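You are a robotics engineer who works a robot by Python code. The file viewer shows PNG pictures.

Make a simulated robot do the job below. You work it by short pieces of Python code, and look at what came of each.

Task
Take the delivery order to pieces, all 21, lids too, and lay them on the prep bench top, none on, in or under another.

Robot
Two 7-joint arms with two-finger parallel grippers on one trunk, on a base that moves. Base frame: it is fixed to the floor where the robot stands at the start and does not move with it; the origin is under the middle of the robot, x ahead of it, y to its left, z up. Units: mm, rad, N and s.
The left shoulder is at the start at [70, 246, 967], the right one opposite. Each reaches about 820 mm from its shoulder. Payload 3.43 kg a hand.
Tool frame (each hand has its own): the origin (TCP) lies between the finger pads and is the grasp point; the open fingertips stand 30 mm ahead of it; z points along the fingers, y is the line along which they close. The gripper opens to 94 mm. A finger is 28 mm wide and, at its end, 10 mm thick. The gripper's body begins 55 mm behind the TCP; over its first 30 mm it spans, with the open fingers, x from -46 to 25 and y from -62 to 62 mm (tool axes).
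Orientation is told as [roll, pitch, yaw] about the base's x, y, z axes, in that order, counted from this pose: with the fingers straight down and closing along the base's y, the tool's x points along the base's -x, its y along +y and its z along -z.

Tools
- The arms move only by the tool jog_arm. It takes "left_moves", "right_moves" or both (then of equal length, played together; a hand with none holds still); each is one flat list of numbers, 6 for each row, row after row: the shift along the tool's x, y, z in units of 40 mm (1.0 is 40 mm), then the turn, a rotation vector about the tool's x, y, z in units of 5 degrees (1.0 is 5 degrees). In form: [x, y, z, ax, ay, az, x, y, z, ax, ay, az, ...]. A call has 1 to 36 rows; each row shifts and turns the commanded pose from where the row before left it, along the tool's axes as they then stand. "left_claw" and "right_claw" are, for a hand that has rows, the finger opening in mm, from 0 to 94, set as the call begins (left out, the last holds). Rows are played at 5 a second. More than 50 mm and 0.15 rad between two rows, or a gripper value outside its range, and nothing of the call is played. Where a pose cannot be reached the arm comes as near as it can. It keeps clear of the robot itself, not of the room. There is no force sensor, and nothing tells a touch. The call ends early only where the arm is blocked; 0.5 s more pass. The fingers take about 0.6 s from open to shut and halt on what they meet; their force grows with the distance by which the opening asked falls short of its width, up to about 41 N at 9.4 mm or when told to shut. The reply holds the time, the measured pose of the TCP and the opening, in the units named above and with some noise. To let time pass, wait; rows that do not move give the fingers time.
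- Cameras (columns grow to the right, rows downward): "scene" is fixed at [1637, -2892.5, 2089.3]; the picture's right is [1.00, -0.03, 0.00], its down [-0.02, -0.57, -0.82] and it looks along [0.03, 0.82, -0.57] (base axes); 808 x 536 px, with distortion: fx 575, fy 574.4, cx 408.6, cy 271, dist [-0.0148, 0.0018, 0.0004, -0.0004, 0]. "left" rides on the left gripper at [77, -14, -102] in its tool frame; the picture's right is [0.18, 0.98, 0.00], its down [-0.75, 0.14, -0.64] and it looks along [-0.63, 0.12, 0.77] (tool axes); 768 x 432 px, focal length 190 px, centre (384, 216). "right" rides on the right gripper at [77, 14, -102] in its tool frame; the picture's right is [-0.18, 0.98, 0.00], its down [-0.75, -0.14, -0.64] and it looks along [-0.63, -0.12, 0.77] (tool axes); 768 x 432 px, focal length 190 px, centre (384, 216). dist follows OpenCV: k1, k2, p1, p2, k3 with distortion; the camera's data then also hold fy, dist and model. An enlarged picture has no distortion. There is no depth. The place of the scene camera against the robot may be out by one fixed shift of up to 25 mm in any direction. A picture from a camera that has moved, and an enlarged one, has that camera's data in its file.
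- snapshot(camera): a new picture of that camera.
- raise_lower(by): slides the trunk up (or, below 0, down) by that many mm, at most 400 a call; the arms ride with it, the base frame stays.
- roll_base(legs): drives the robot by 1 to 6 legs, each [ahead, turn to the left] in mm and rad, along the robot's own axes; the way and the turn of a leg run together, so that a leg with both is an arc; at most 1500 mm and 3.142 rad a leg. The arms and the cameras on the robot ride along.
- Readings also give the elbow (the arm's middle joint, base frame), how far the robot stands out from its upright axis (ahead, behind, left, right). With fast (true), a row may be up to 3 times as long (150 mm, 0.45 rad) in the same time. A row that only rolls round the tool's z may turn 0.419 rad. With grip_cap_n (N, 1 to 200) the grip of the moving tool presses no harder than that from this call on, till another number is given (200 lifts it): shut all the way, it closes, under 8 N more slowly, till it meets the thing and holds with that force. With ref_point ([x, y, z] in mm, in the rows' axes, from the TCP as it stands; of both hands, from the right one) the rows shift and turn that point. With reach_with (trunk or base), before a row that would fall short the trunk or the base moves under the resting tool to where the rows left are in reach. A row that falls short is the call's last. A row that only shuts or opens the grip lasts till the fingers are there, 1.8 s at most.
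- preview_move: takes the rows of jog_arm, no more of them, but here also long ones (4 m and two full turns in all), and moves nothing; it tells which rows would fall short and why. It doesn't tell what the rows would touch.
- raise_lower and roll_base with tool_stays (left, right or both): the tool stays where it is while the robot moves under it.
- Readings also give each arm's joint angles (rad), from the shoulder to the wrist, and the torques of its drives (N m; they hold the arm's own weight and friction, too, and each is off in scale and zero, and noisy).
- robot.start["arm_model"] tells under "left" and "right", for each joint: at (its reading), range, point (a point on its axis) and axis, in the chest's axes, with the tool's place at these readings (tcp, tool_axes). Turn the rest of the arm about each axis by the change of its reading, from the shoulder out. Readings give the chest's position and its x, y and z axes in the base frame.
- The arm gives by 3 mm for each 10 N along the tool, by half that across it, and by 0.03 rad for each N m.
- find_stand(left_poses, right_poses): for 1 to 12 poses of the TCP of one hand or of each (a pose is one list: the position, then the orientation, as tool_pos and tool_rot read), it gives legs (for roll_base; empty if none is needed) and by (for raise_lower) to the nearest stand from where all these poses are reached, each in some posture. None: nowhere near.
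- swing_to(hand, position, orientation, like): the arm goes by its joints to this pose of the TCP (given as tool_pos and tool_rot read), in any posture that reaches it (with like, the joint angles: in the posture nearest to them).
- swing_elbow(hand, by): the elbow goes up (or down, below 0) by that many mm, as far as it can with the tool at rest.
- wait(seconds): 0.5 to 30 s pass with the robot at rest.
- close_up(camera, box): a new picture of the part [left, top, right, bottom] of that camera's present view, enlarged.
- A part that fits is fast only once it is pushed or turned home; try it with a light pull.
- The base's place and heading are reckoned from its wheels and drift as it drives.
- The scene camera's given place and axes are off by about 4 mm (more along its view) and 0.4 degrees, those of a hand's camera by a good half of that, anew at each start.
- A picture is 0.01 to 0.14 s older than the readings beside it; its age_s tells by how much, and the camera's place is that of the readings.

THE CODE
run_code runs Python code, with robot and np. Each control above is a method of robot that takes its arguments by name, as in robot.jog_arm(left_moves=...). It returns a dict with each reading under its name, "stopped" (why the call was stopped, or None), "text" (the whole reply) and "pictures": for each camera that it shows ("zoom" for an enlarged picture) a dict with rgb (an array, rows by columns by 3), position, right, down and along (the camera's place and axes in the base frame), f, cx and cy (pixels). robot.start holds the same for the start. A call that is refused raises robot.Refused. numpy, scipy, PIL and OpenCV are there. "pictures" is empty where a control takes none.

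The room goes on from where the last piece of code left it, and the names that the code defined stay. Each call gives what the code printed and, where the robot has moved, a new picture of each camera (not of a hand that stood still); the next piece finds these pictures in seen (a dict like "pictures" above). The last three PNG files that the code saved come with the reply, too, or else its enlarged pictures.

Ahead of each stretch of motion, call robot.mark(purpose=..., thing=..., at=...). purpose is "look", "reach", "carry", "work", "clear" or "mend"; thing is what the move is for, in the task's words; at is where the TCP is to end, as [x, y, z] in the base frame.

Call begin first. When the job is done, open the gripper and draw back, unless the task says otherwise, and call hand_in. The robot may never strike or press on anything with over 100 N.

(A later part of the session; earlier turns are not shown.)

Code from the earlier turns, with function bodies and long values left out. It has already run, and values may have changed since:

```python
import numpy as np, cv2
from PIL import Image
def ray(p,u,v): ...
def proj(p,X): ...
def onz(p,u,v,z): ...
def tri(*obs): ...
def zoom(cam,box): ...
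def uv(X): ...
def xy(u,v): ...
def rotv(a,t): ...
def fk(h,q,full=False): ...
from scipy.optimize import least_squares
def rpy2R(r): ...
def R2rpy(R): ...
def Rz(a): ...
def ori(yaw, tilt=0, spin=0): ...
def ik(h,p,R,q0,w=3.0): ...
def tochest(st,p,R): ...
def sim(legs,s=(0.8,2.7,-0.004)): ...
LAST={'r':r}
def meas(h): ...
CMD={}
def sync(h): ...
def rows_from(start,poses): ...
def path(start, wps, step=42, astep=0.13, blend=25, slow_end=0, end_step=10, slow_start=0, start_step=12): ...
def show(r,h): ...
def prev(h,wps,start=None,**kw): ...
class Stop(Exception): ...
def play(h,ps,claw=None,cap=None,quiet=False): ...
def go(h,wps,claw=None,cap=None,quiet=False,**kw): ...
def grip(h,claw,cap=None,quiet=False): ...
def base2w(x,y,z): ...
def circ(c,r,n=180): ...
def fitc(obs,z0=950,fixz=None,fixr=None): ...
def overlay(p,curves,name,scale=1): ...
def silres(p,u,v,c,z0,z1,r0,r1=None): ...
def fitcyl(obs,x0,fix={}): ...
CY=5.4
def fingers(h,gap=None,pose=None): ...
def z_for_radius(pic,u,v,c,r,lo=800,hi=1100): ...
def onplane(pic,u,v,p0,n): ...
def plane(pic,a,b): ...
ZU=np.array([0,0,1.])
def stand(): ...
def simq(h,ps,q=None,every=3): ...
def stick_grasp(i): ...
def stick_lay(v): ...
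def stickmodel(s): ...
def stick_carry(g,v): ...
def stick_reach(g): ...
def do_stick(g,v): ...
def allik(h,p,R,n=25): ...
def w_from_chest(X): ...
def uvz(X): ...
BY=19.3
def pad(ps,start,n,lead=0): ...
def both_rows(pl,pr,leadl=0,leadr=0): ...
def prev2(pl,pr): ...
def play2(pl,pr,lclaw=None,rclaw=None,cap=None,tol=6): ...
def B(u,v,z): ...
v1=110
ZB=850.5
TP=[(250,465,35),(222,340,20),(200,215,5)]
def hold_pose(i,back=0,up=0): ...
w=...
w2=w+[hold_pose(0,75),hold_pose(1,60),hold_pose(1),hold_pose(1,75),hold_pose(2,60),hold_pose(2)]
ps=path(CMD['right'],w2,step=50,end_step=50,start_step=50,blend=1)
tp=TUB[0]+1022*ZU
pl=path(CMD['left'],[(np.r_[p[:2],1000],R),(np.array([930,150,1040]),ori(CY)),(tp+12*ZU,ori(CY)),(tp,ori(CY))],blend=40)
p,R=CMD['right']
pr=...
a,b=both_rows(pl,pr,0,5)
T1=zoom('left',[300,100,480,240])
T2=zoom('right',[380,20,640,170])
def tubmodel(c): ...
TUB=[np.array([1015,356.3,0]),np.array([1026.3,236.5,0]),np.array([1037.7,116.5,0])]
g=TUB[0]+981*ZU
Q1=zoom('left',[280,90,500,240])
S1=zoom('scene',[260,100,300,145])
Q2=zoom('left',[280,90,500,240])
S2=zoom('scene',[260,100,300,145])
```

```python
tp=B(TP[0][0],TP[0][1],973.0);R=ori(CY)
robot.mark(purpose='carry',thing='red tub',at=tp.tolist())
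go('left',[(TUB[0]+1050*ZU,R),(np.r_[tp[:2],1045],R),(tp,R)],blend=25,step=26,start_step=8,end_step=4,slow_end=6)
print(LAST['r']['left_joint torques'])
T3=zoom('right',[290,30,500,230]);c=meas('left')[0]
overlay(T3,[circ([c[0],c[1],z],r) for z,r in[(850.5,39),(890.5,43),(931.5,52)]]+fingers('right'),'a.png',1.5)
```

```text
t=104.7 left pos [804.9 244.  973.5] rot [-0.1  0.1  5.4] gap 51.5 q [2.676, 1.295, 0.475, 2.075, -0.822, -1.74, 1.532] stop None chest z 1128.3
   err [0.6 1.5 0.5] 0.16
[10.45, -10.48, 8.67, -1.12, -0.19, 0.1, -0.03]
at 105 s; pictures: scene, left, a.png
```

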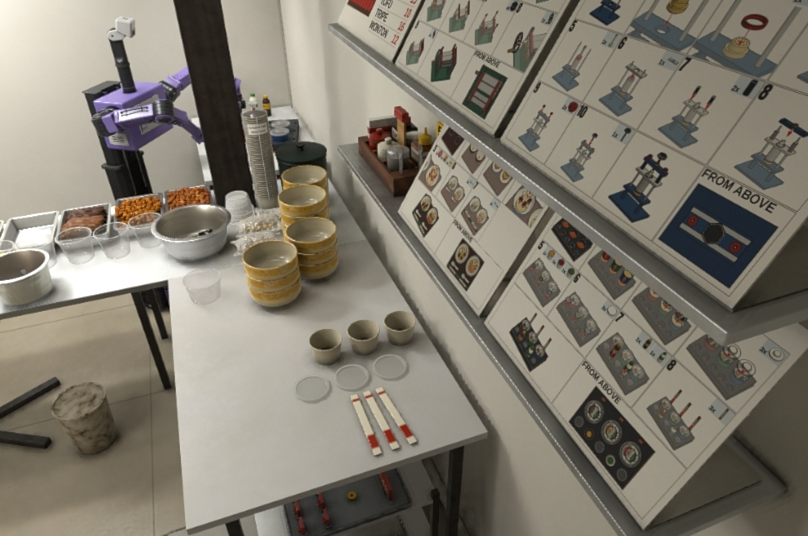

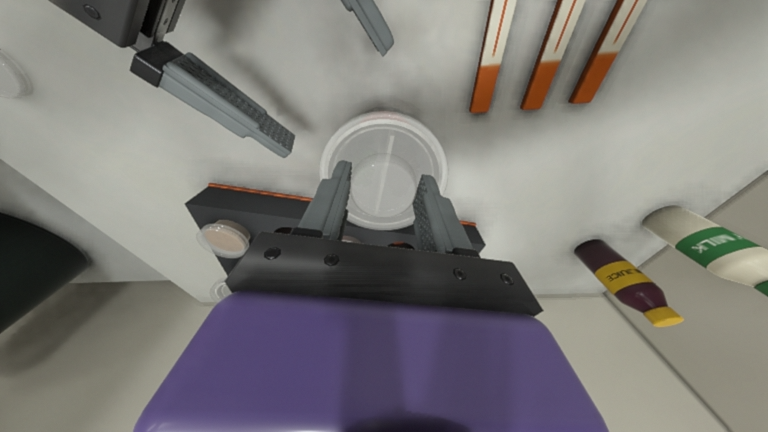

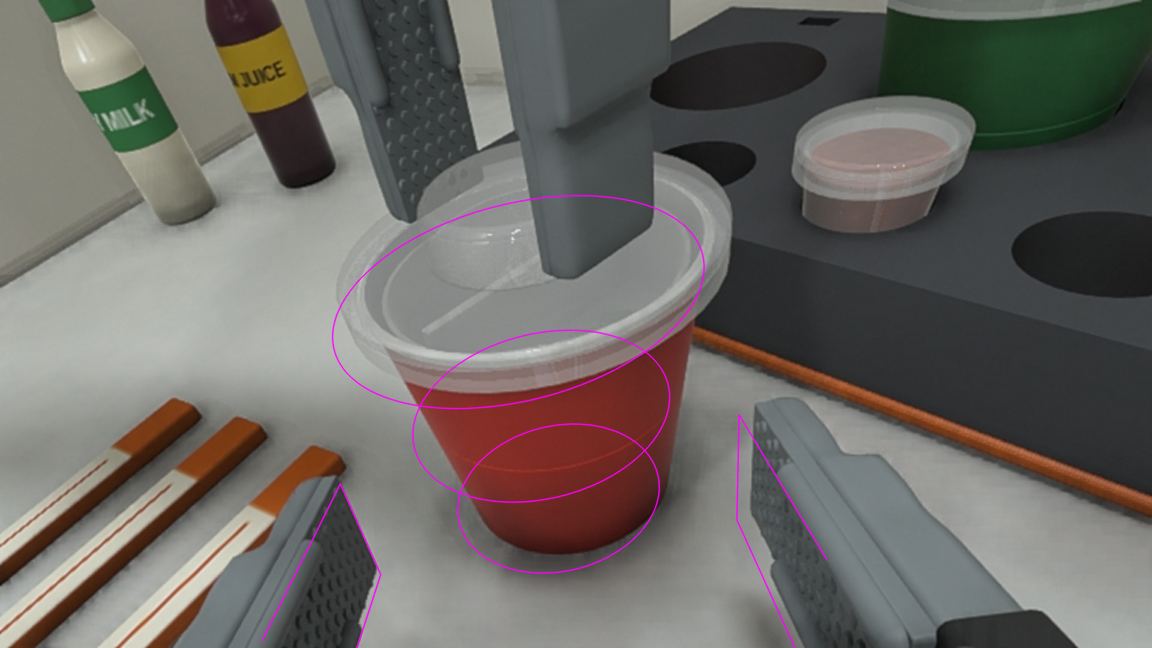

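```python
hp=hold_pose(0)
robot.mark(purpose='reach',thing='red tub',at=hp[0].tolist())
go('right',[hp],step=22,end_step=6)
grip('right',60,cap=25)
show(LAST['r'],'left')
G1=zoom('right',[270,50,500,240])
assert 76<LAST['r']['right_finger_gap']<91
p,R=CMD['left']
robot.mark(purpose='work',thing='red tub lid',at=(p+15*ZU).tolist())
go('left',[(p+15*ZU,R)],step=3,start_step=3,end_step=3)
show(LAST['r'],'right');print(LAST['r']['left_joint torques'],LAST['r']['right_joint torques'])
G2=zoom('right',[270,50,500,240]);G3=zoom('left',[280,80,500,240])
```

```text
t=106.2 right pos [794.9 231.1 890.6] rot [   0.6   75.1 -125.2] gap 94.2 q [1.524, -0.318, 1.049, 1.299, -0.553, 0.483, 2.114] stop None chest z 1125.2
   err [-0.9  0.4 -0.8] 0.19
t=107.3 right pos [797.3 230.8 890.9] rot [  -0.2   75.1 -126.4] gap 86.2 q [1.52, -0.318, 1.049, 1.295, -0.552, 0.487, 2.114] stop None chest z 1125.2
   err [ 1.5  0.1 -0.5] 0.53
t=107.3 left pos [805.  243.6 974.9] rot [0.3 0.1 5.2] gap 51.5 q [2.672, 1.297, 0.49, 2.073, -0.81, -1.763, 1.541] stop None chest z 1125.2
t=108.8 left pos [803.6 243.8 989.6] rot [-0.1  0.   5.4] gap 51.5 q [2.709, 1.288, 0.494, 2.068, -0.764, -1.794, 1.553] stop None chest z 1125.2
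   err [-0.7  1.3  1.6] 0.12
t=108.8 right pos [794.7 231.2 890.9] rot [   1.1   74.9 -124.7] gap 86.2 q [1.522, -0.321, 1.047, 1.297, -0.553, 0.49, 2.11] stop None chest z 1125.2
[10.63, -10.47, 7.99, -1.16, -0.04, -0.05, 0.11] [12.64, 2.15, 8.6, -0.86, -0.32, 0.75, 0.01]
at 109 s; pictures: scene, right, left, 190_zoom.png, 192_zoom.png, 193_zoom.png
```

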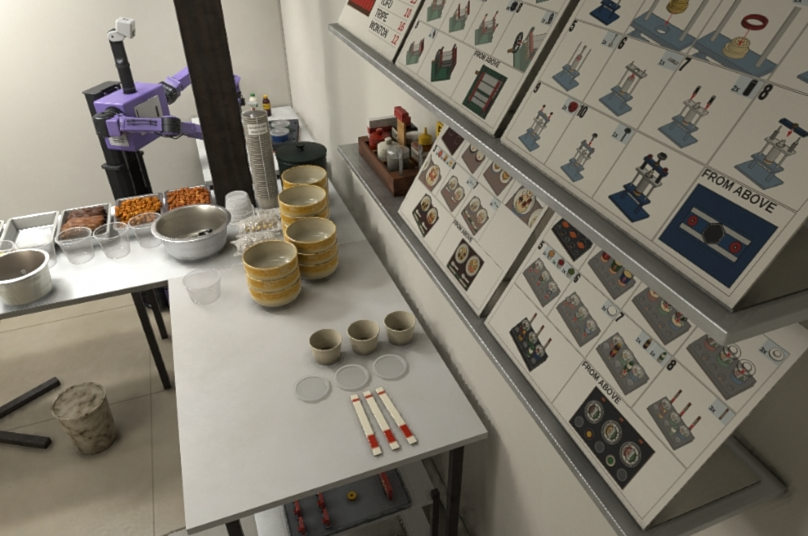

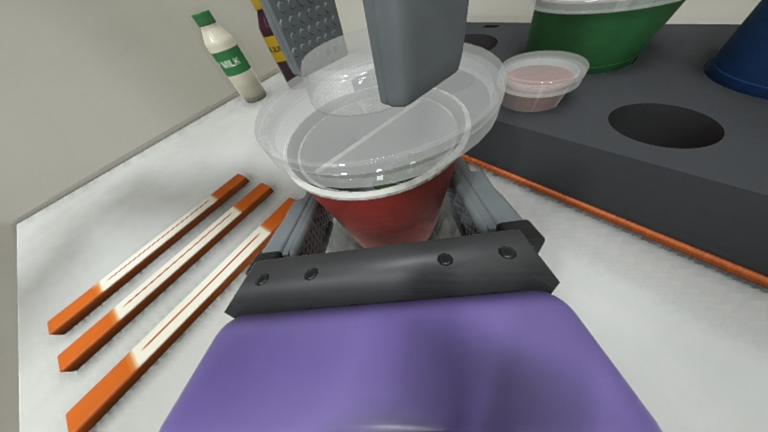

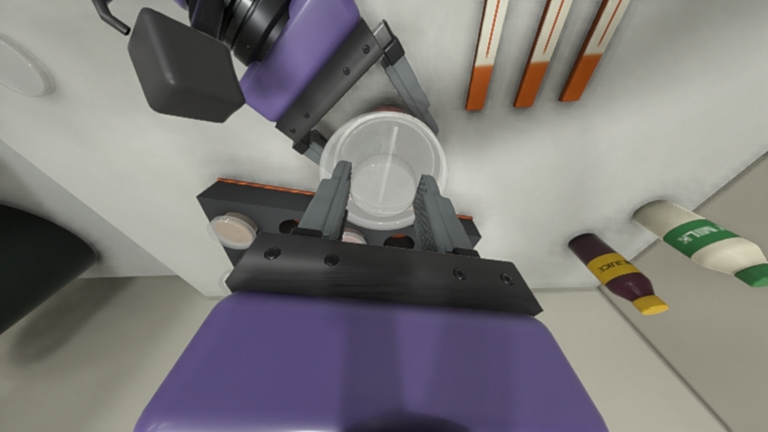

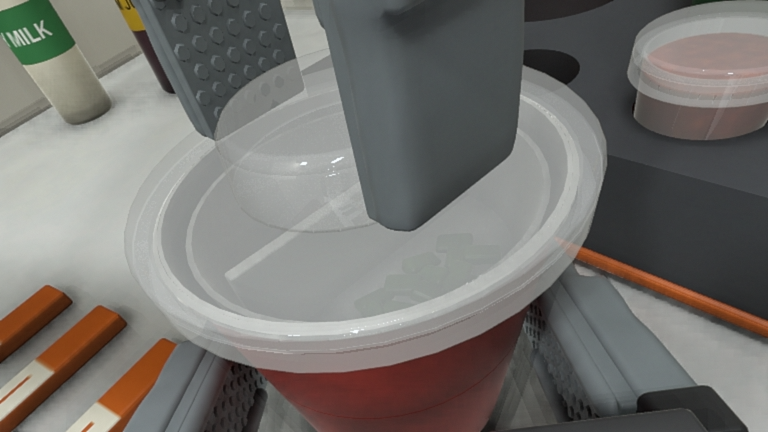

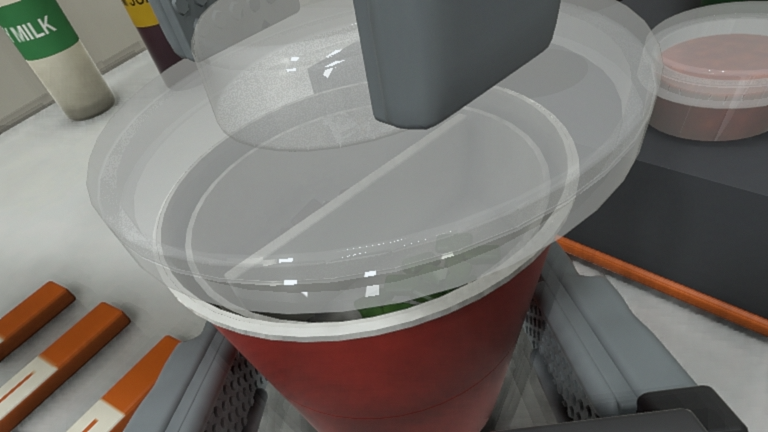

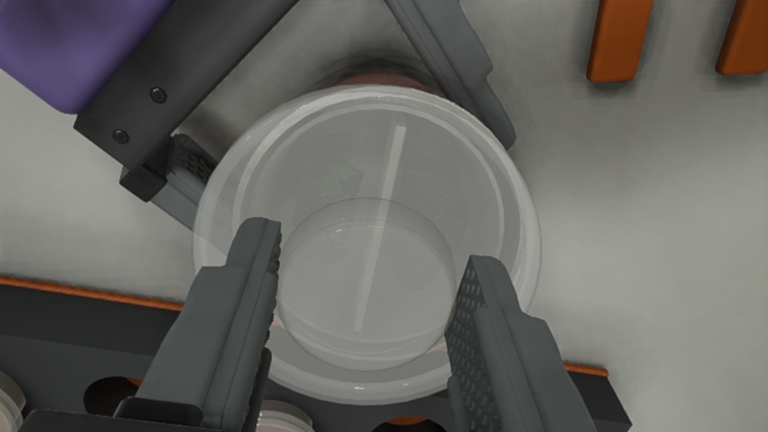

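```python
p,R=CMD['left'];lp=B(415,690,892);Rl=ori(18)
robot.mark(purpose='carry',thing='red tub lid',at=lp.tolist())
go('left',[(p+15*ZU,R),(np.r_[lp[:2],975],Rl),(lp,Rl)],blend=30,step=38,end_step=5,slow_end=8)
print(uvz(LAST['r']['left_elbow']))
H2=zoom('left',[280,80,500,240])
I1=zoom('right',[270,70,500,230])
robot.mark(purpose='clear',thing='red tub lid',at=(lp+90*ZU).tolist())
grip('left',66)
H4=zoom('left',[280,80,500,240])
Image.fromarray(np.hstack([H2['rgb'],H4['rgb']])).save('a.png');overlay(I1,[],'b.png',1.5)
```

```text
t=111.8 left pos [885.6 509.5 894.4] rot [-0.2 -0.3 17.6] gap 51.5 q [2.55, 1.52, 0.428, 1.347, -0.974, -1.698, 0.906] stop None chest z 1124.8
   err [-0.   0.1  2.4] 0.51
[ 100.3  800.5 1135. ]
t=112.3 left pos [886.8 510.7 892.6] rot [-0.2 -0.2 17.6] gap 66.4 q [2.546, 1.518, 0.424, 1.347, -0.976, -1.689, 0.902] stop None chest z 1124.7
   err [1.2 1.3 0.6] 0.45
at 112 s; pictures: scene, left, a.png, b.png
```

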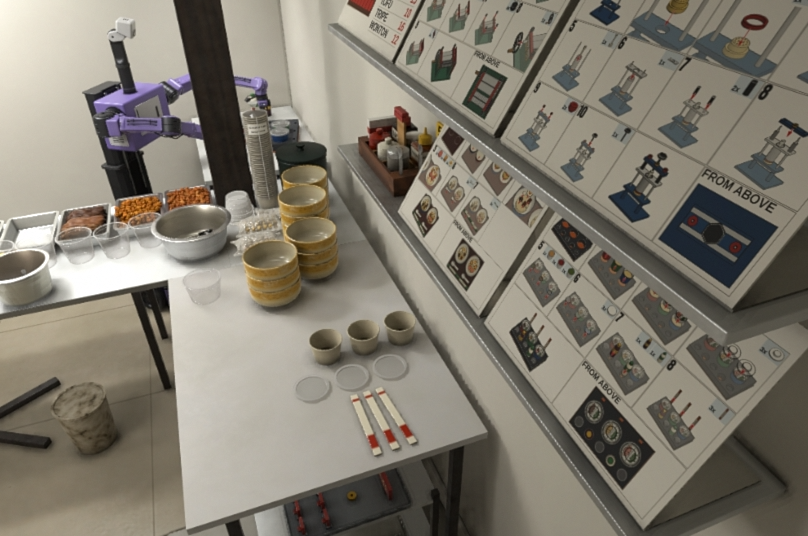

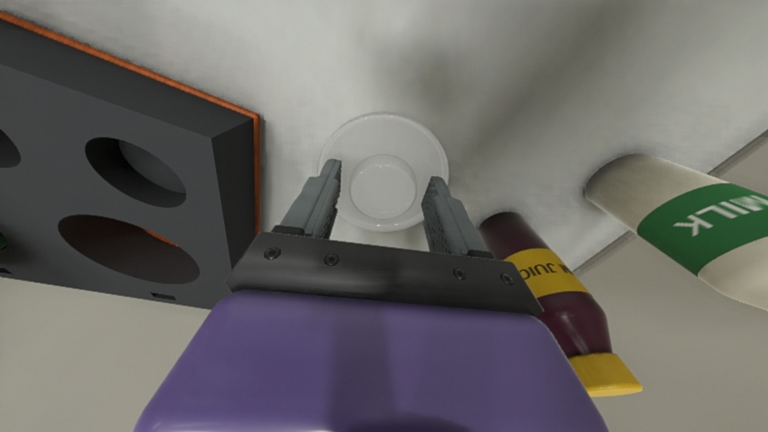

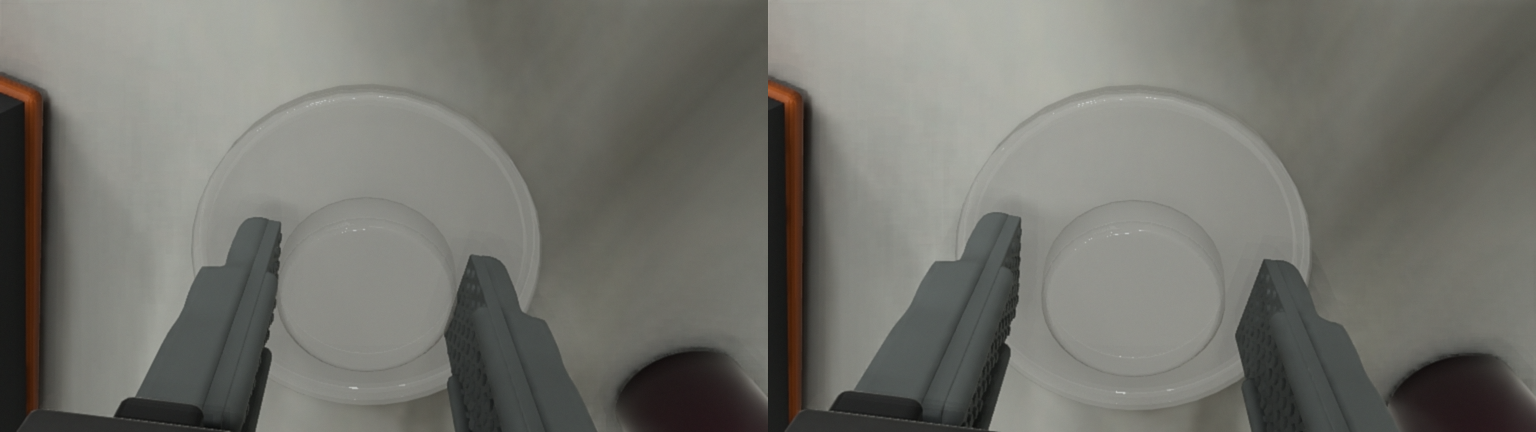

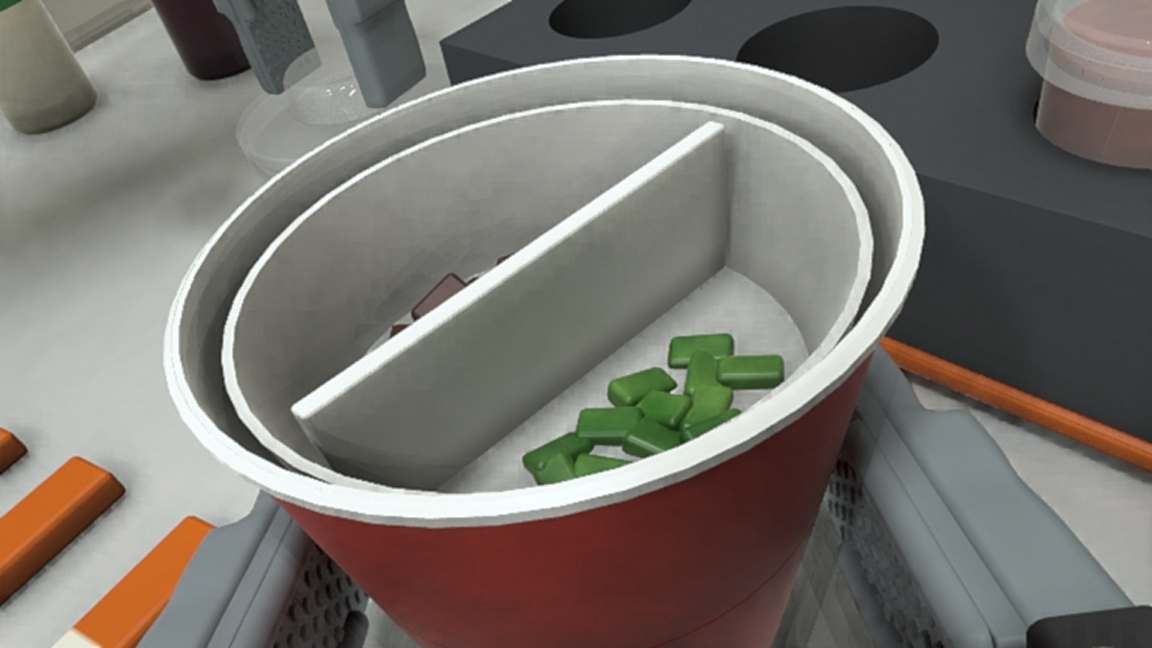

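```python
p,R=CMD['left'];tp=B(TP[0][0],TP[0][1],1000)
robot.mark(purpose='reach',thing='insert of the red tub',at=B(TP[0][0],TP[0][1],948).tolist())
go('left',[(np.r_[p[:2],990],R),(tp+12*ZU,ori(CY)),(tp,ori(CY))],blend=35)
I2=zoom('left',[300,90,480,230]);I3=zoom('right',[270,0,500,210])
overlay(I2,fingers('left'),'a.png',1.5);overlay(I3,fingers('left'),'b.png',1.5)
```

```text
t=115.1 left pos [ 804.5  243.3 1000.2] rot [-0.3 -0.3  5.3] gap 66.4 q [2.602, 1.346, 0.663, 2.068, -0.733, -1.911, 1.621] stop None chest z 1122.4
   err [0.2 0.8 0.2] 0.45
at 115 s; pictures: scene, left, a.png, b.png
```

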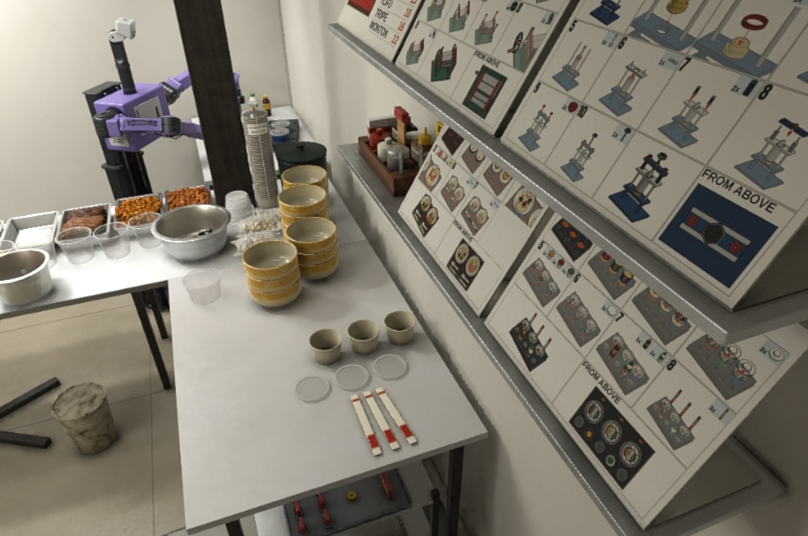

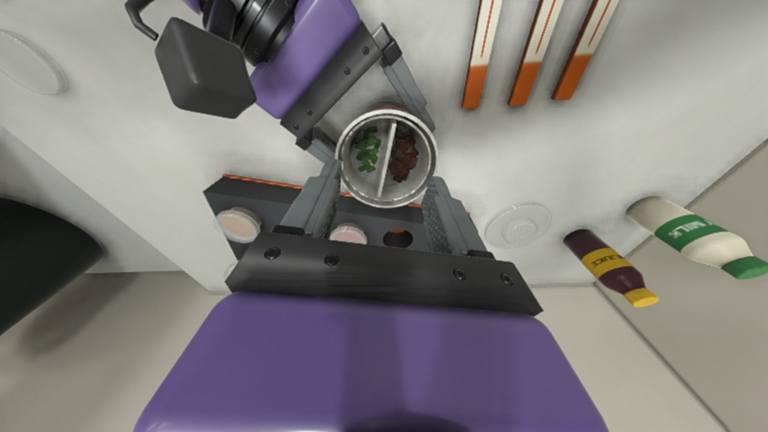

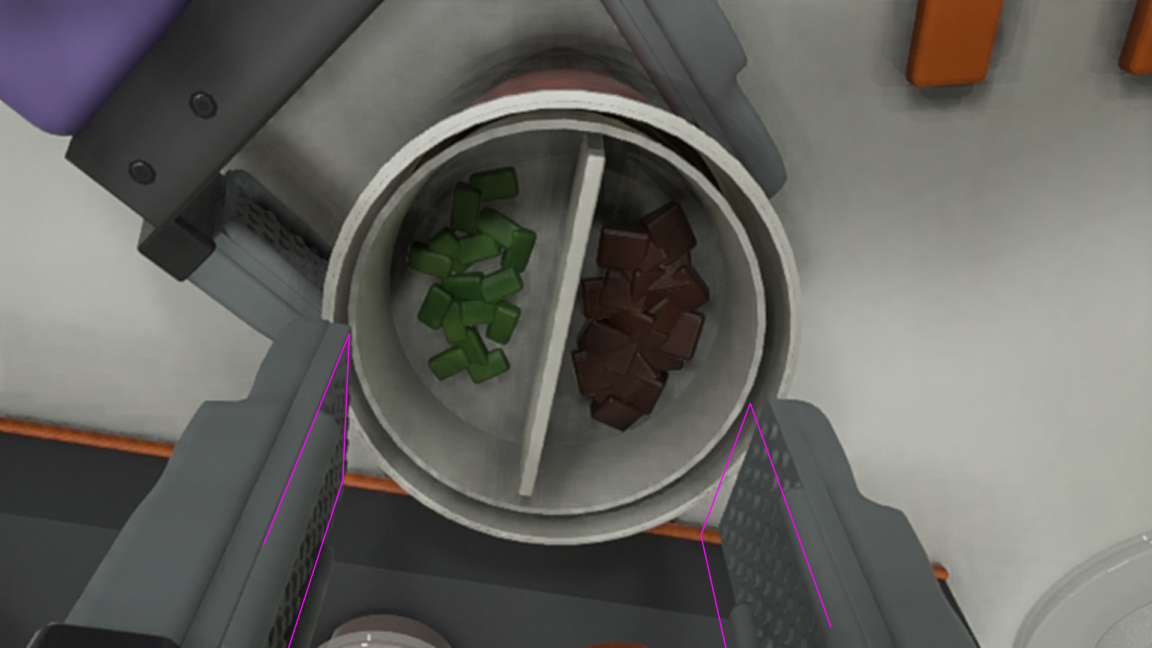

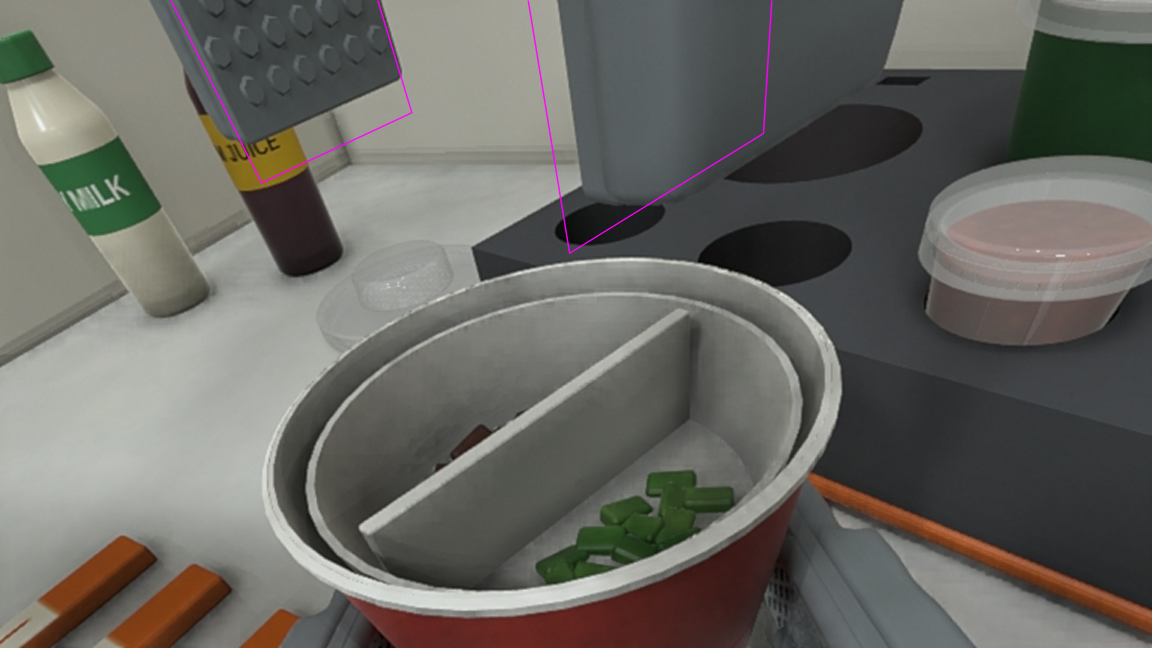

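```python
s=lambda u,v:(u/1.5,v/1.5)
a=tri((I2,*s(597,152)),(I3,*s(364,528)));b=tri((I2,*s(526,494)),(I3,*s(683,312)));print(a,b,(a[0]+b[0])/2,np.degrees(np.arctan2(*(b[0]-a[0])[1::-1])))
print('left fingertip corner seen by both',tri((I2,*s(775,400)),(I3,*s(246,142))),fingers('left')[1][1])
print('floor',tri((I2,*s(521,440)),(I3,*s(691,420))))
print('pea',tri((I2,*s(448,363)),(I3,*s(709,497))),tri((I2,*s(488,365)),(I3,*s(671,481))))
rim=fitc([(I2,[s(323,300),s(800,320),s(555,544),s(560,92)]),(I3,[s(263,485),s(842,385),s(620,258),s(470,604)])],938);print('rim',rim)
ins=fitc([(I2,[s(350,310),s(766,320),s(555,515),s(555,120)]),(I3,[s(307,485),s(804,400),s(610,292)])],930);print('insert',ins)
```

```text
(array([768.2, 242.5, 933.9]), [2.1, 2.1]) (array([843. , 248.4, 933.4]), [2.5, 2.5]) [805.6 245.5 933.7] 4.471215145001659
left fingertip corner seen by both (array([786.8, 277.3, 973.3]), [2.1, 2.1]) [787.6 274.9 969.9]
floor (array([842.8, 246.5, 910.9]), [2.6, 2.6])
pea (array([826.5, 224.8, 911.7]), [2.2, 2.2]) (array([824.7, 233.9, 911.9]), [2.5, 2.5])
rim (array([805.3, 245.5, 938.8,  47.7]), 1.57)
insert (array([805.4, 244.9, 934.5,  42.6]), 1.67)
at 115 s; pictures: none, as the robot has not moved
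```

```python
g=np.array([805.3,243.3,950]);R=ori(5.0)
robot.mark(purpose='reach',thing='insert of the red tub',at=g.tolist())
go('left',[(g,R)],claw=20,step=14,start_step=5,slow_start=14,end_step=6)
grip('left',0,cap=20)
zg=meas('left')[0][2]
J1=zoom('left',[300,100,480,240])
assert 0.5<LAST['r']['left_finger_gap']<6
robot.mark(purpose='carry',thing='insert of the red tub',at=B(180,765,896).tolist())
go('left',[(g+52*ZU,R)],step=14,start_step=5,slow_start=8,end_step=10)
J2=zoom('right',[250,0,520,220]);J3=zoom('left',[300,90,480,240])
```

```text
t=116.9 left pos [804.8 243.9 949.2] rot [-0.3 -0.1  4.8] gap 20.3 q [2.506, 1.358, 0.62, 2.08, -0.888, -1.759, 1.543] stop None chest z 1122.4
   err [-0.5  0.6 -0.8] 0.38
t=117.8 left pos [804.8 244.7 949.8] rot [-0.2 -0.1  4.8] gap 2.0 q [2.508, 1.356, 0.62, 2.08, -0.887, -1.761, 1.543] stop None chest z 1122.4
   err [-0.5  1.4 -0.2] 0.35
t=119.4 left pos [ 803.2  244.7 1001.8] rot [-0.2 -0.1  4.8] gap 2.2 q [2.63, 1.333, 0.635, 2.061, -0.723, -1.906, 1.604] stop None chest z 1122.4
   err [-2.1  1.4 -0.2] 0.35
at 119 s; pictures: scene, left, 207_zoom.png, 209_zoom.png, 210_zoom.png
```

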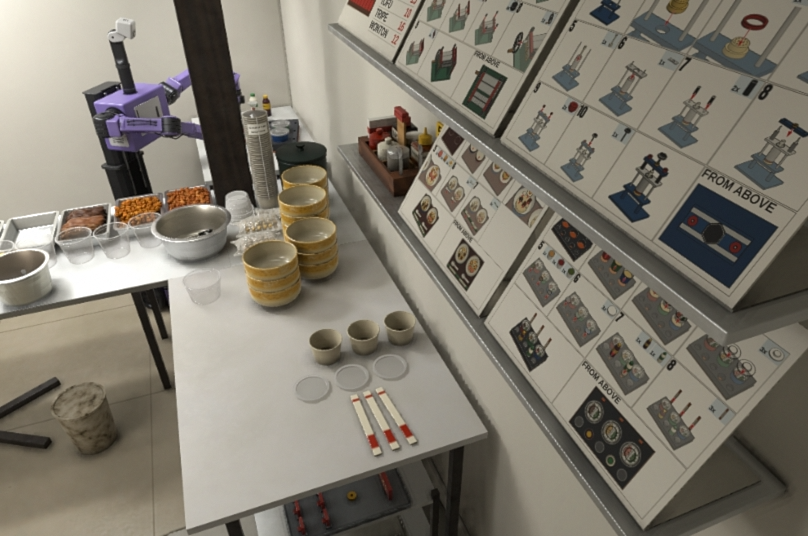

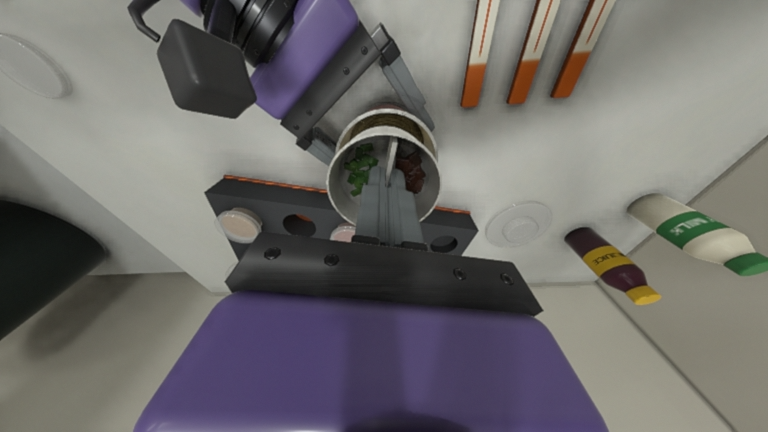

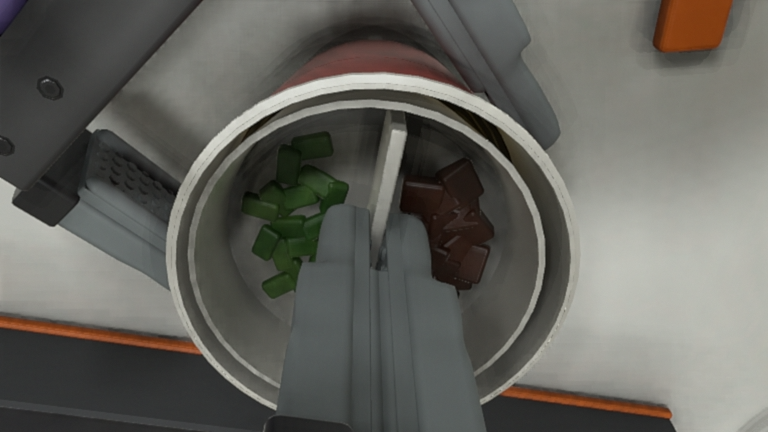

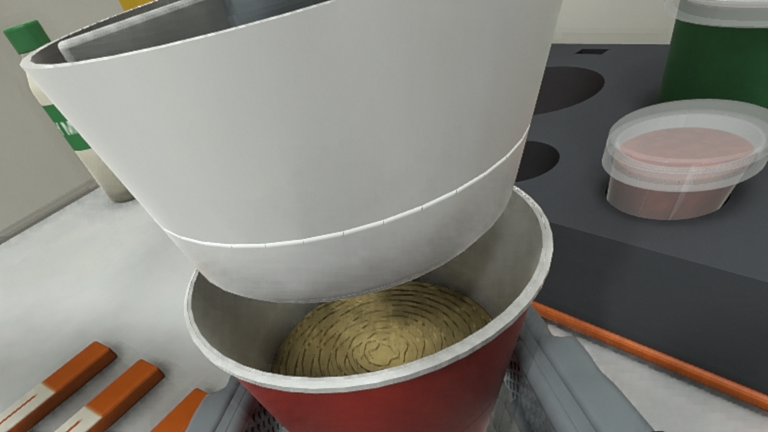

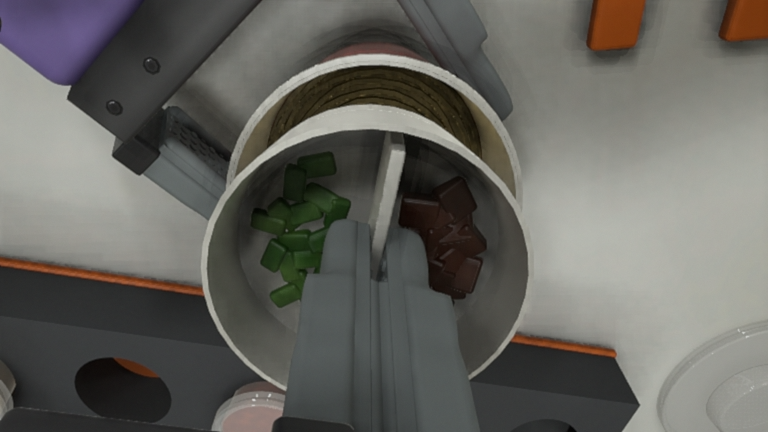

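```python
rimp=[(22,59),(45,64),(100,57),(200,36),(320,3)]
stp=[(165,231),(250,246),(350,230),(450,194),(528,130)]
bot=[(205,276),(250,297),(300,302),(400,284),(470,246),(505,210)]
trim=[(185,305),(215,362),(330,394),(450,361),(553,255),(520,190)]
t=fitc([(J2,trim)],938,fixr=47.7);print('tub rim',t)
a=fitc([(J2,rimp)],985,fixr=42.6);print('rim',a)
c=np.array([a[0][0],a[0][1]])
for cc in (c,t[0][:2]+[-1.6,0]):
  for nm,L in(('rim',rimp),('step',stp),('bot',bot)):
    f=lambda x:[np.linalg.norm(onz(J2,u,v,x[0])[:2]-cc)-x[1] for u,v in L]
    r_=least_squares(f,[960,38]);print(nm,r_.x,np.abs(r_.fun).max().round(2))
```

```text
tub rim (array([806.5, 242.8, 938.7,  47.7]), 0.33)
rim (array([806.1, 232.8, 987.4,  42.6]), 0.18)
rim [991.6  86.5] 0.0
step [967.7  37.5] 4.48
bot [958.9  37.8] 4.45
rim [991.6  94.5] 0.0
step [964.5  39.6] 1.13
bot [951.7  36.6] 1.41
at 119 s; pictures: none, as the robot has not moved
```

```python
p,R=CMD['left'];ip=B(185,760,900.3);Ri=ori(25)
robot.mark(purpose='carry',thing='insert of the red tub',at=ip.tolist())
pl=path(CMD['left'],[(np.r_[ip[:2],985],Ri),(ip,Ri)],blend=50,step=32,end_step=4,slow_end=8)
pr=path(CMD['right'],[hold_pose(0,85),hold_pose(1,85,3)],blend=12,step=24,start_step=6)
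a,b=both_rows(pl,pr,0,4);print(prev2(a,b))
play2(a,b,rclaw=94)
print(uvz(LAST['r']['left_elbow']))
H2=zoom('left',[290,90,490,240])
robot.mark(purpose='clear',thing='insert of the red tub',at=(ip+90*ZU).tolist())
grip('left',20)
H4=zoom('left',[290,90,490,240])
Image.fromarray(np.hstack([H2['rgb'],H4['rgb']])).save('a.png')
```

```text
('every row is in reach', 16)
t=123.6 left uvz [186.3 760.8 905.1] err [1.  1.2 4.8] 0.39 gap 2.2 q [2.04, 2.47, 1.3, 2.21, -1.03, -2.26, 1.29]
t=123.6 right uvz [130.8 308.  915.6] err [-0.7  0.8 -0.8] 0.3 gap 94.0 q [1.77, 0.14, 0.93, 2.02, -0.56, 1.0, 1.92]
[-128.9  854.6 1023.9]
t=124.3 left pos [646.2 500.  900. ] rot [-0.2 -0.3 24.8] gap 20.4 q [2.046, 2.48, 1.283, 2.215, -1.049, -2.255, 1.286] stop None chest z 1126.4
   err [ 0.8  0.6 -0.3] 0.39
at 124 s; pictures: scene, right, left, a.png
```

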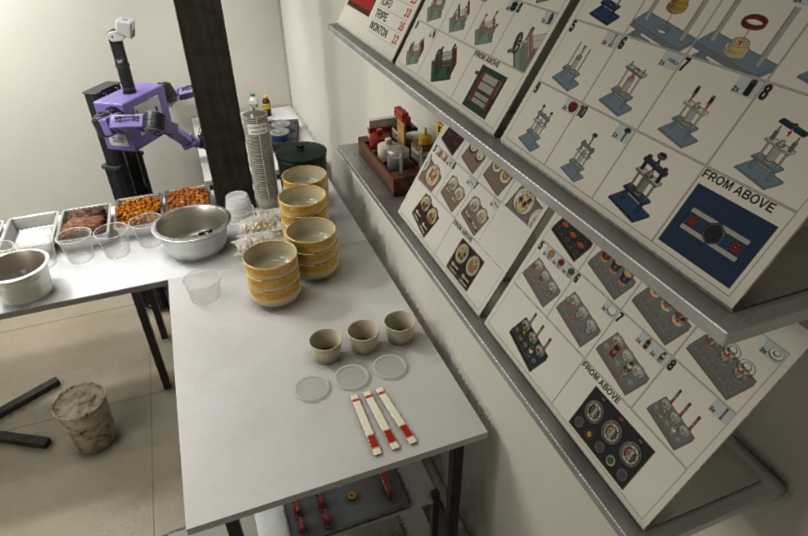

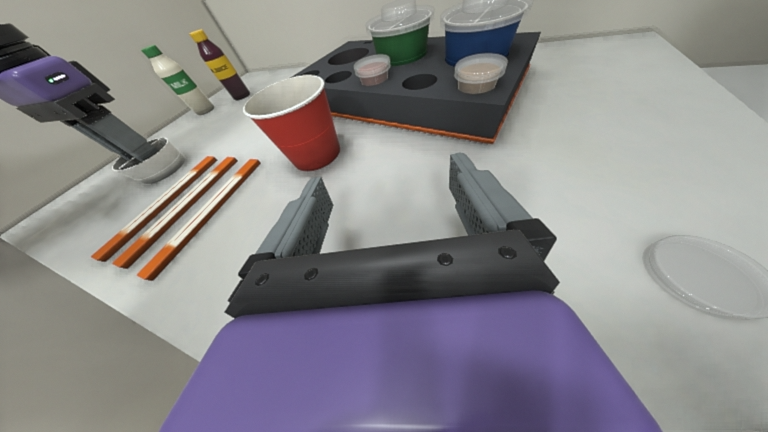

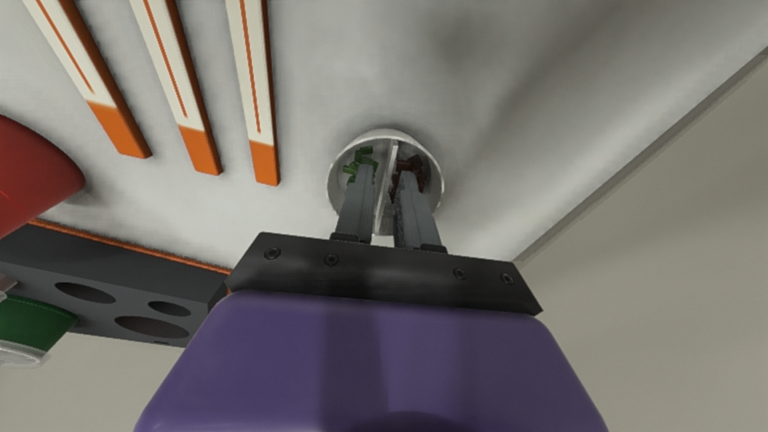

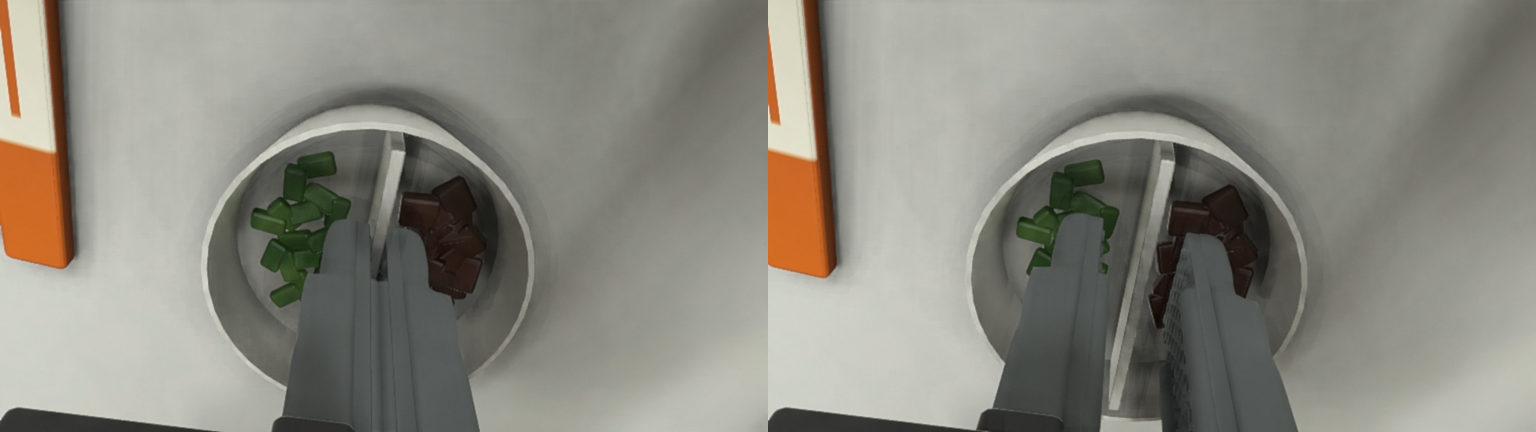

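```python
p,R=CMD['left'];tp=TUB[1]+1022*ZU
w=[(np.r_[p[:2],1000],R),(np.array([880,370,1040]),ori(12)),(tp+12*ZU,ori(CY)),(tp,ori(CY))]
print(prev('left',w))
robot.mark(purpose='reach',thing='green tub lid',at=(TUB[1]+982*ZU).tolist())
go('left',w,blend=35,start_step=8,slow_start=10)
print(uvz(LAST['r']['left_elbow']))
r=robot.swing_elbow(hand='left',by=150);LAST['r']=r;show(r,'left');print(uvz(r['left_elbow']),r['text'][-200:])
T1=zoom('left',[300,100,480,240]);overlay(T1,tubmodel(TUB[1])+fingers('left'),'a.png',1.5)
```

```text
('every row is in reach', 16)
t=128.3 left pos [1025.5  235.3 1023.4] rot [-0.1  0.2  5.5] gap 20.4 q [1.674, 0.71, 1.688, 0.82, -0.864, -2.197, 1.265] stop None chest z 1123.4
   err [-0.8 -1.2  1.4] 0.21
[ 192.4  580.4 1152.8]
t=130.8 left pos [1025.8  235.4 1023.6] rot [ 0.2 -0.2  5.4] gap 20.4 q [2.182, 0.349, 0.099, 0.824, 0.192, -1.613, 0.695] stop None chest z 1125.3
[ 152.9  523.9 1259.2] heading: [301.0, 26.7, -0.289]
stands out: [689.0, 272.0, 463.0, 335.0]
chest position: [300.8, 25.6, 1125.3]
chest axes: [[0.9593, -0.2822, -0.0001], [0.2822, 0.9593, -0.0004], [0.0002, 0.0003, 1.0]]
at 131 s; pictures: scene, left, a.png
```

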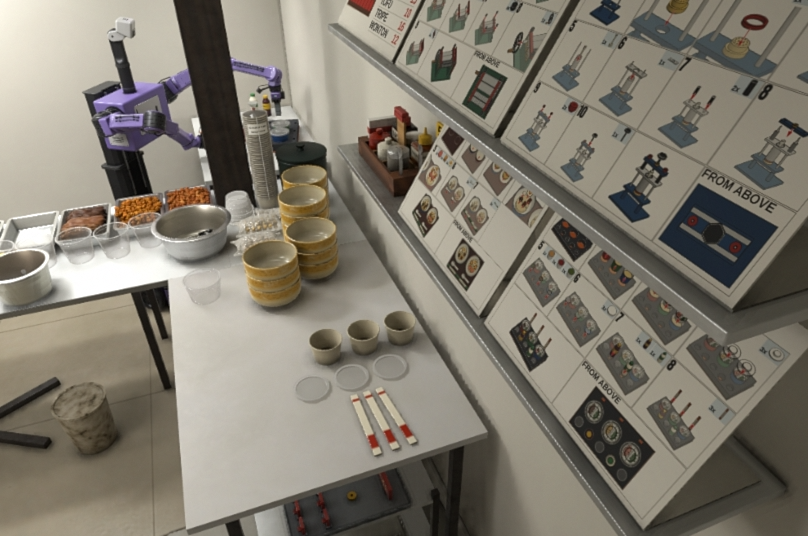

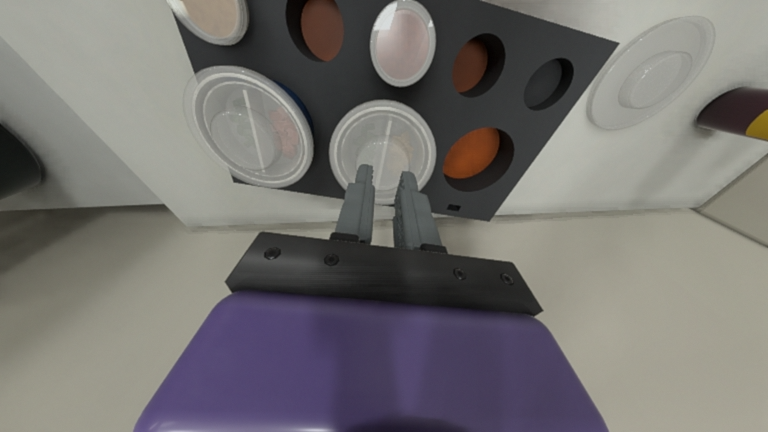

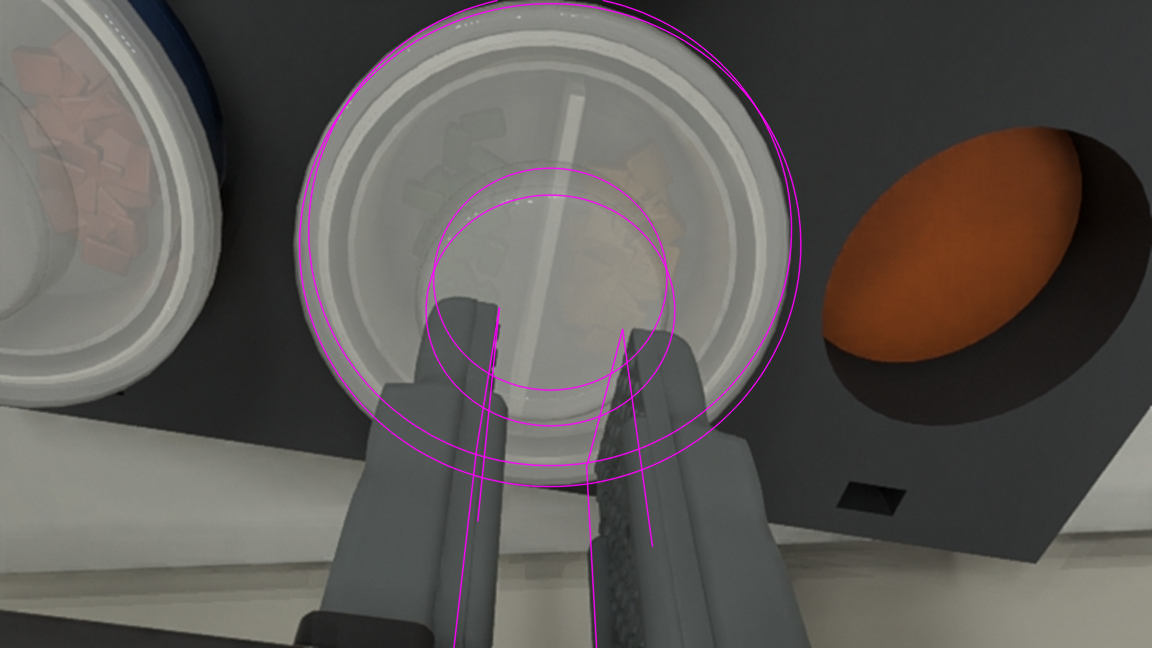

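```python
def tub_out(i,name,c):
    R=ori(CY);g=c+981*ZU
    robot.mark(purpose='reach',thing=name+' lid',at=g.tolist())
    go('left',[(g,R)],claw=70,step=14,start_step=4,slow_start=8,end_step=6)
    grip('left',25,cap=30);zg=meas('left')[0][2]
    assert 49<LAST['r']['left_finger_gap']<54
    tp=B(TP[i][0],TP[i][1],zg-8.8)
    robot.mark(purpose='carry',thing=name,at=tp.tolist())
    go('left',[(c+1062*ZU,R),(np.r_[tp[:2],1055],R),(tp,R)],blend=22,step=26,start_step=5,slow_start=10,end_step=4,slow_end=6)
    assert 49<LAST['r']['left_finger_gap']<54
    return zg
def tub_open(i,name):
    hp=hold_pose(i)
    robot.mark(purpose='reach',thing=name,at=hp[0].tolist())
    go('right',[hp],step=22,end_step=6)
    grip('right',60,cap=25)
    assert 82<LAST['r']['right_finger_gap']<90
    p,R=CMD['left']
    robot.mark(purpose='work',thing=name+' lid',at=(p+15*ZU).tolist())
    go('left',[(p+15*ZU,R)],step=3,start_step=3,end_step=3)
    show(LAST['r'],'right')
zg=tub_out(1,'green tub',np.array([1026,235.8,0]))
T3=zoom('right',[290,30,500,230]);c=meas('left')[0]
overlay(T3,[circ([c[0],c[1],z],r) for z,r in[(850.5,39),(890.5,43),(931.5,52)]]+fingers('right'),'a.png',1.5)
```

```text
t=132.4 left pos [1025.3  236.1  980.7] rot [ 0.2 -0.1  5.4] gap 70.3 q [2.135, 0.354, 0.089, 0.869, 0.155, -1.494, 0.648] stop None chest z 1125.3
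   err [-0.7  0.3 -0.3] 0.19
t=133.8 left pos [1025.6  236.   981. ] rot [ 0.3 -0.1  5.4] gap 51.4 q [2.133, 0.353, 0.089, 0.867, 0.155, -1.496, 0.648] stop None chest z 1125.3
   err [-0.4  0.2  0. ] 0.3
t=138.2 left pos [819.8 116.5 973.8] rot [ 0.2 -0.1  5.4] gap 51.4 q [2.709, 0.134, 0.113, 1.934, 0.007, -0.935, 0.845] stop None chest z 1125.7
   err [0.7 1.2 1.6] 0.19
at 138 s; pictures: scene, left, a.png
```

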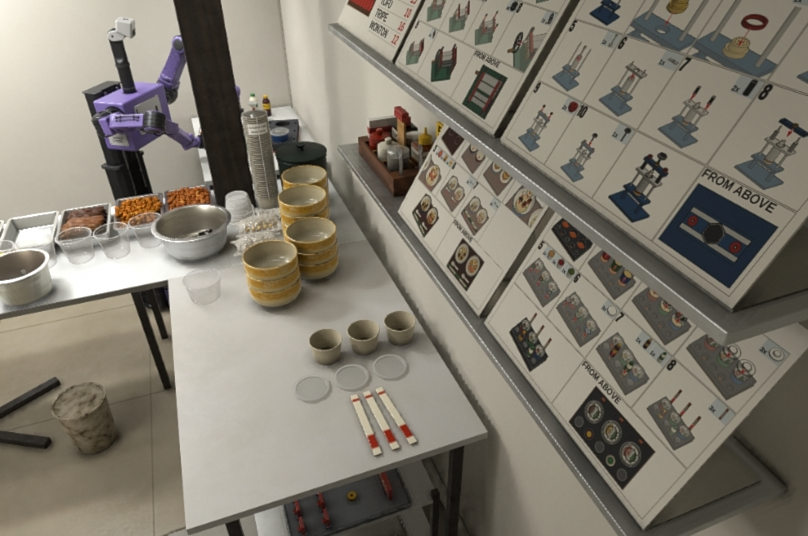

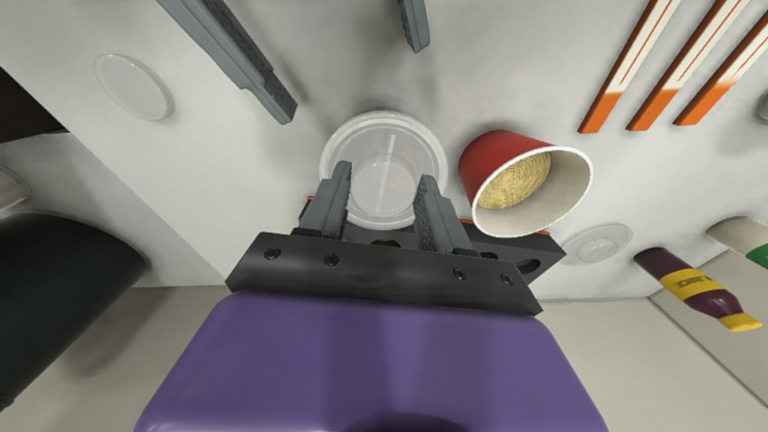

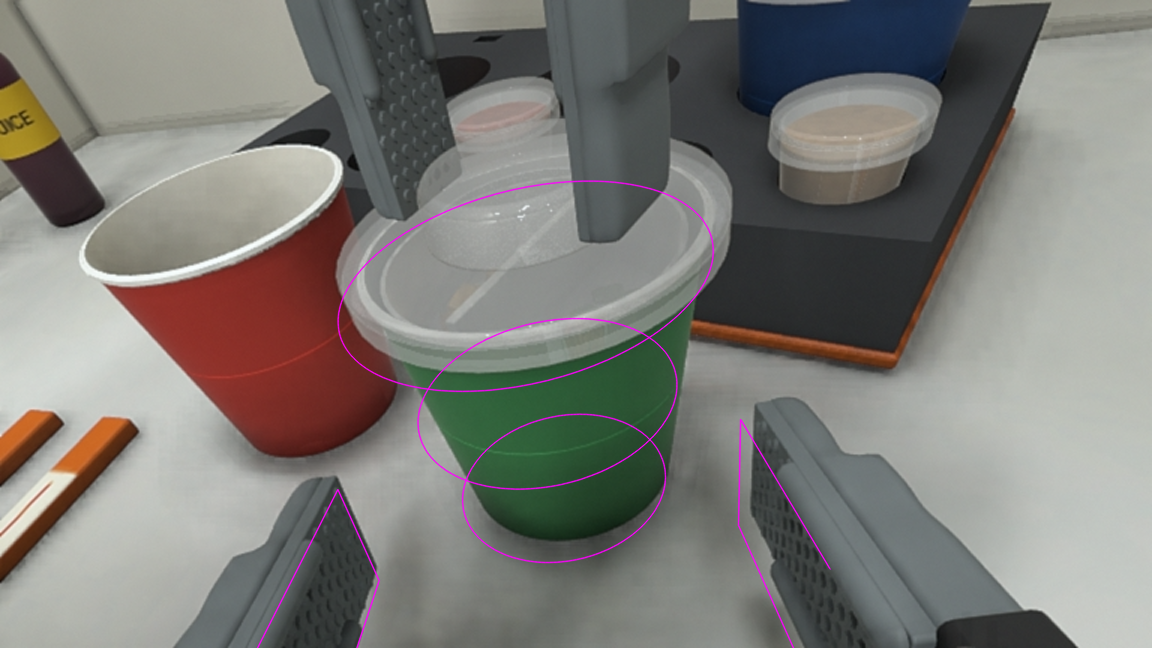

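```python
tub_open(1,'green tub')
G2=zoom('right',[270,50,500,240])
```

```text
t=140.4 right pos [808.  106.8 891.3] rot [   1.1   74.9 -139.6] gap 94.0 q [1.641, -0.049, 0.972, 1.655, -0.51, 0.834, 1.976] stop None chest z 1125.7
   err [ 0.1  0.7 -0.1] 0.3
t=141.3 right pos [807.  105.1 891. ] rot [  -0.1   75.1 -140.9] gap 85.4 q [1.637, -0.045, 0.974, 1.653, -0.515, 0.834, 1.981] stop None chest z 1125.7
   err [-0.9 -1.  -0.4] 0.2
t=142.6 left pos [819.5 116.  987.7] rot [ 0.2 -0.2  5.4] gap 51.4 q [2.742, 0.138, 0.117, 1.927, 0.028, -0.983, 0.855] stop None chest z 1125.7
   err [0.4 0.7 0.5] 0.25
t=142.6 right pos [806.3 106.1 892. ] rot [   0.2   75.1 -140.7] gap 85.4 q [1.635, -0.047, 0.974, 1.653, -0.515, 0.834, 1.979] stop None chest z 1125.7
at 143 s; pictures: scene, right, left, 231_zoom.png
```

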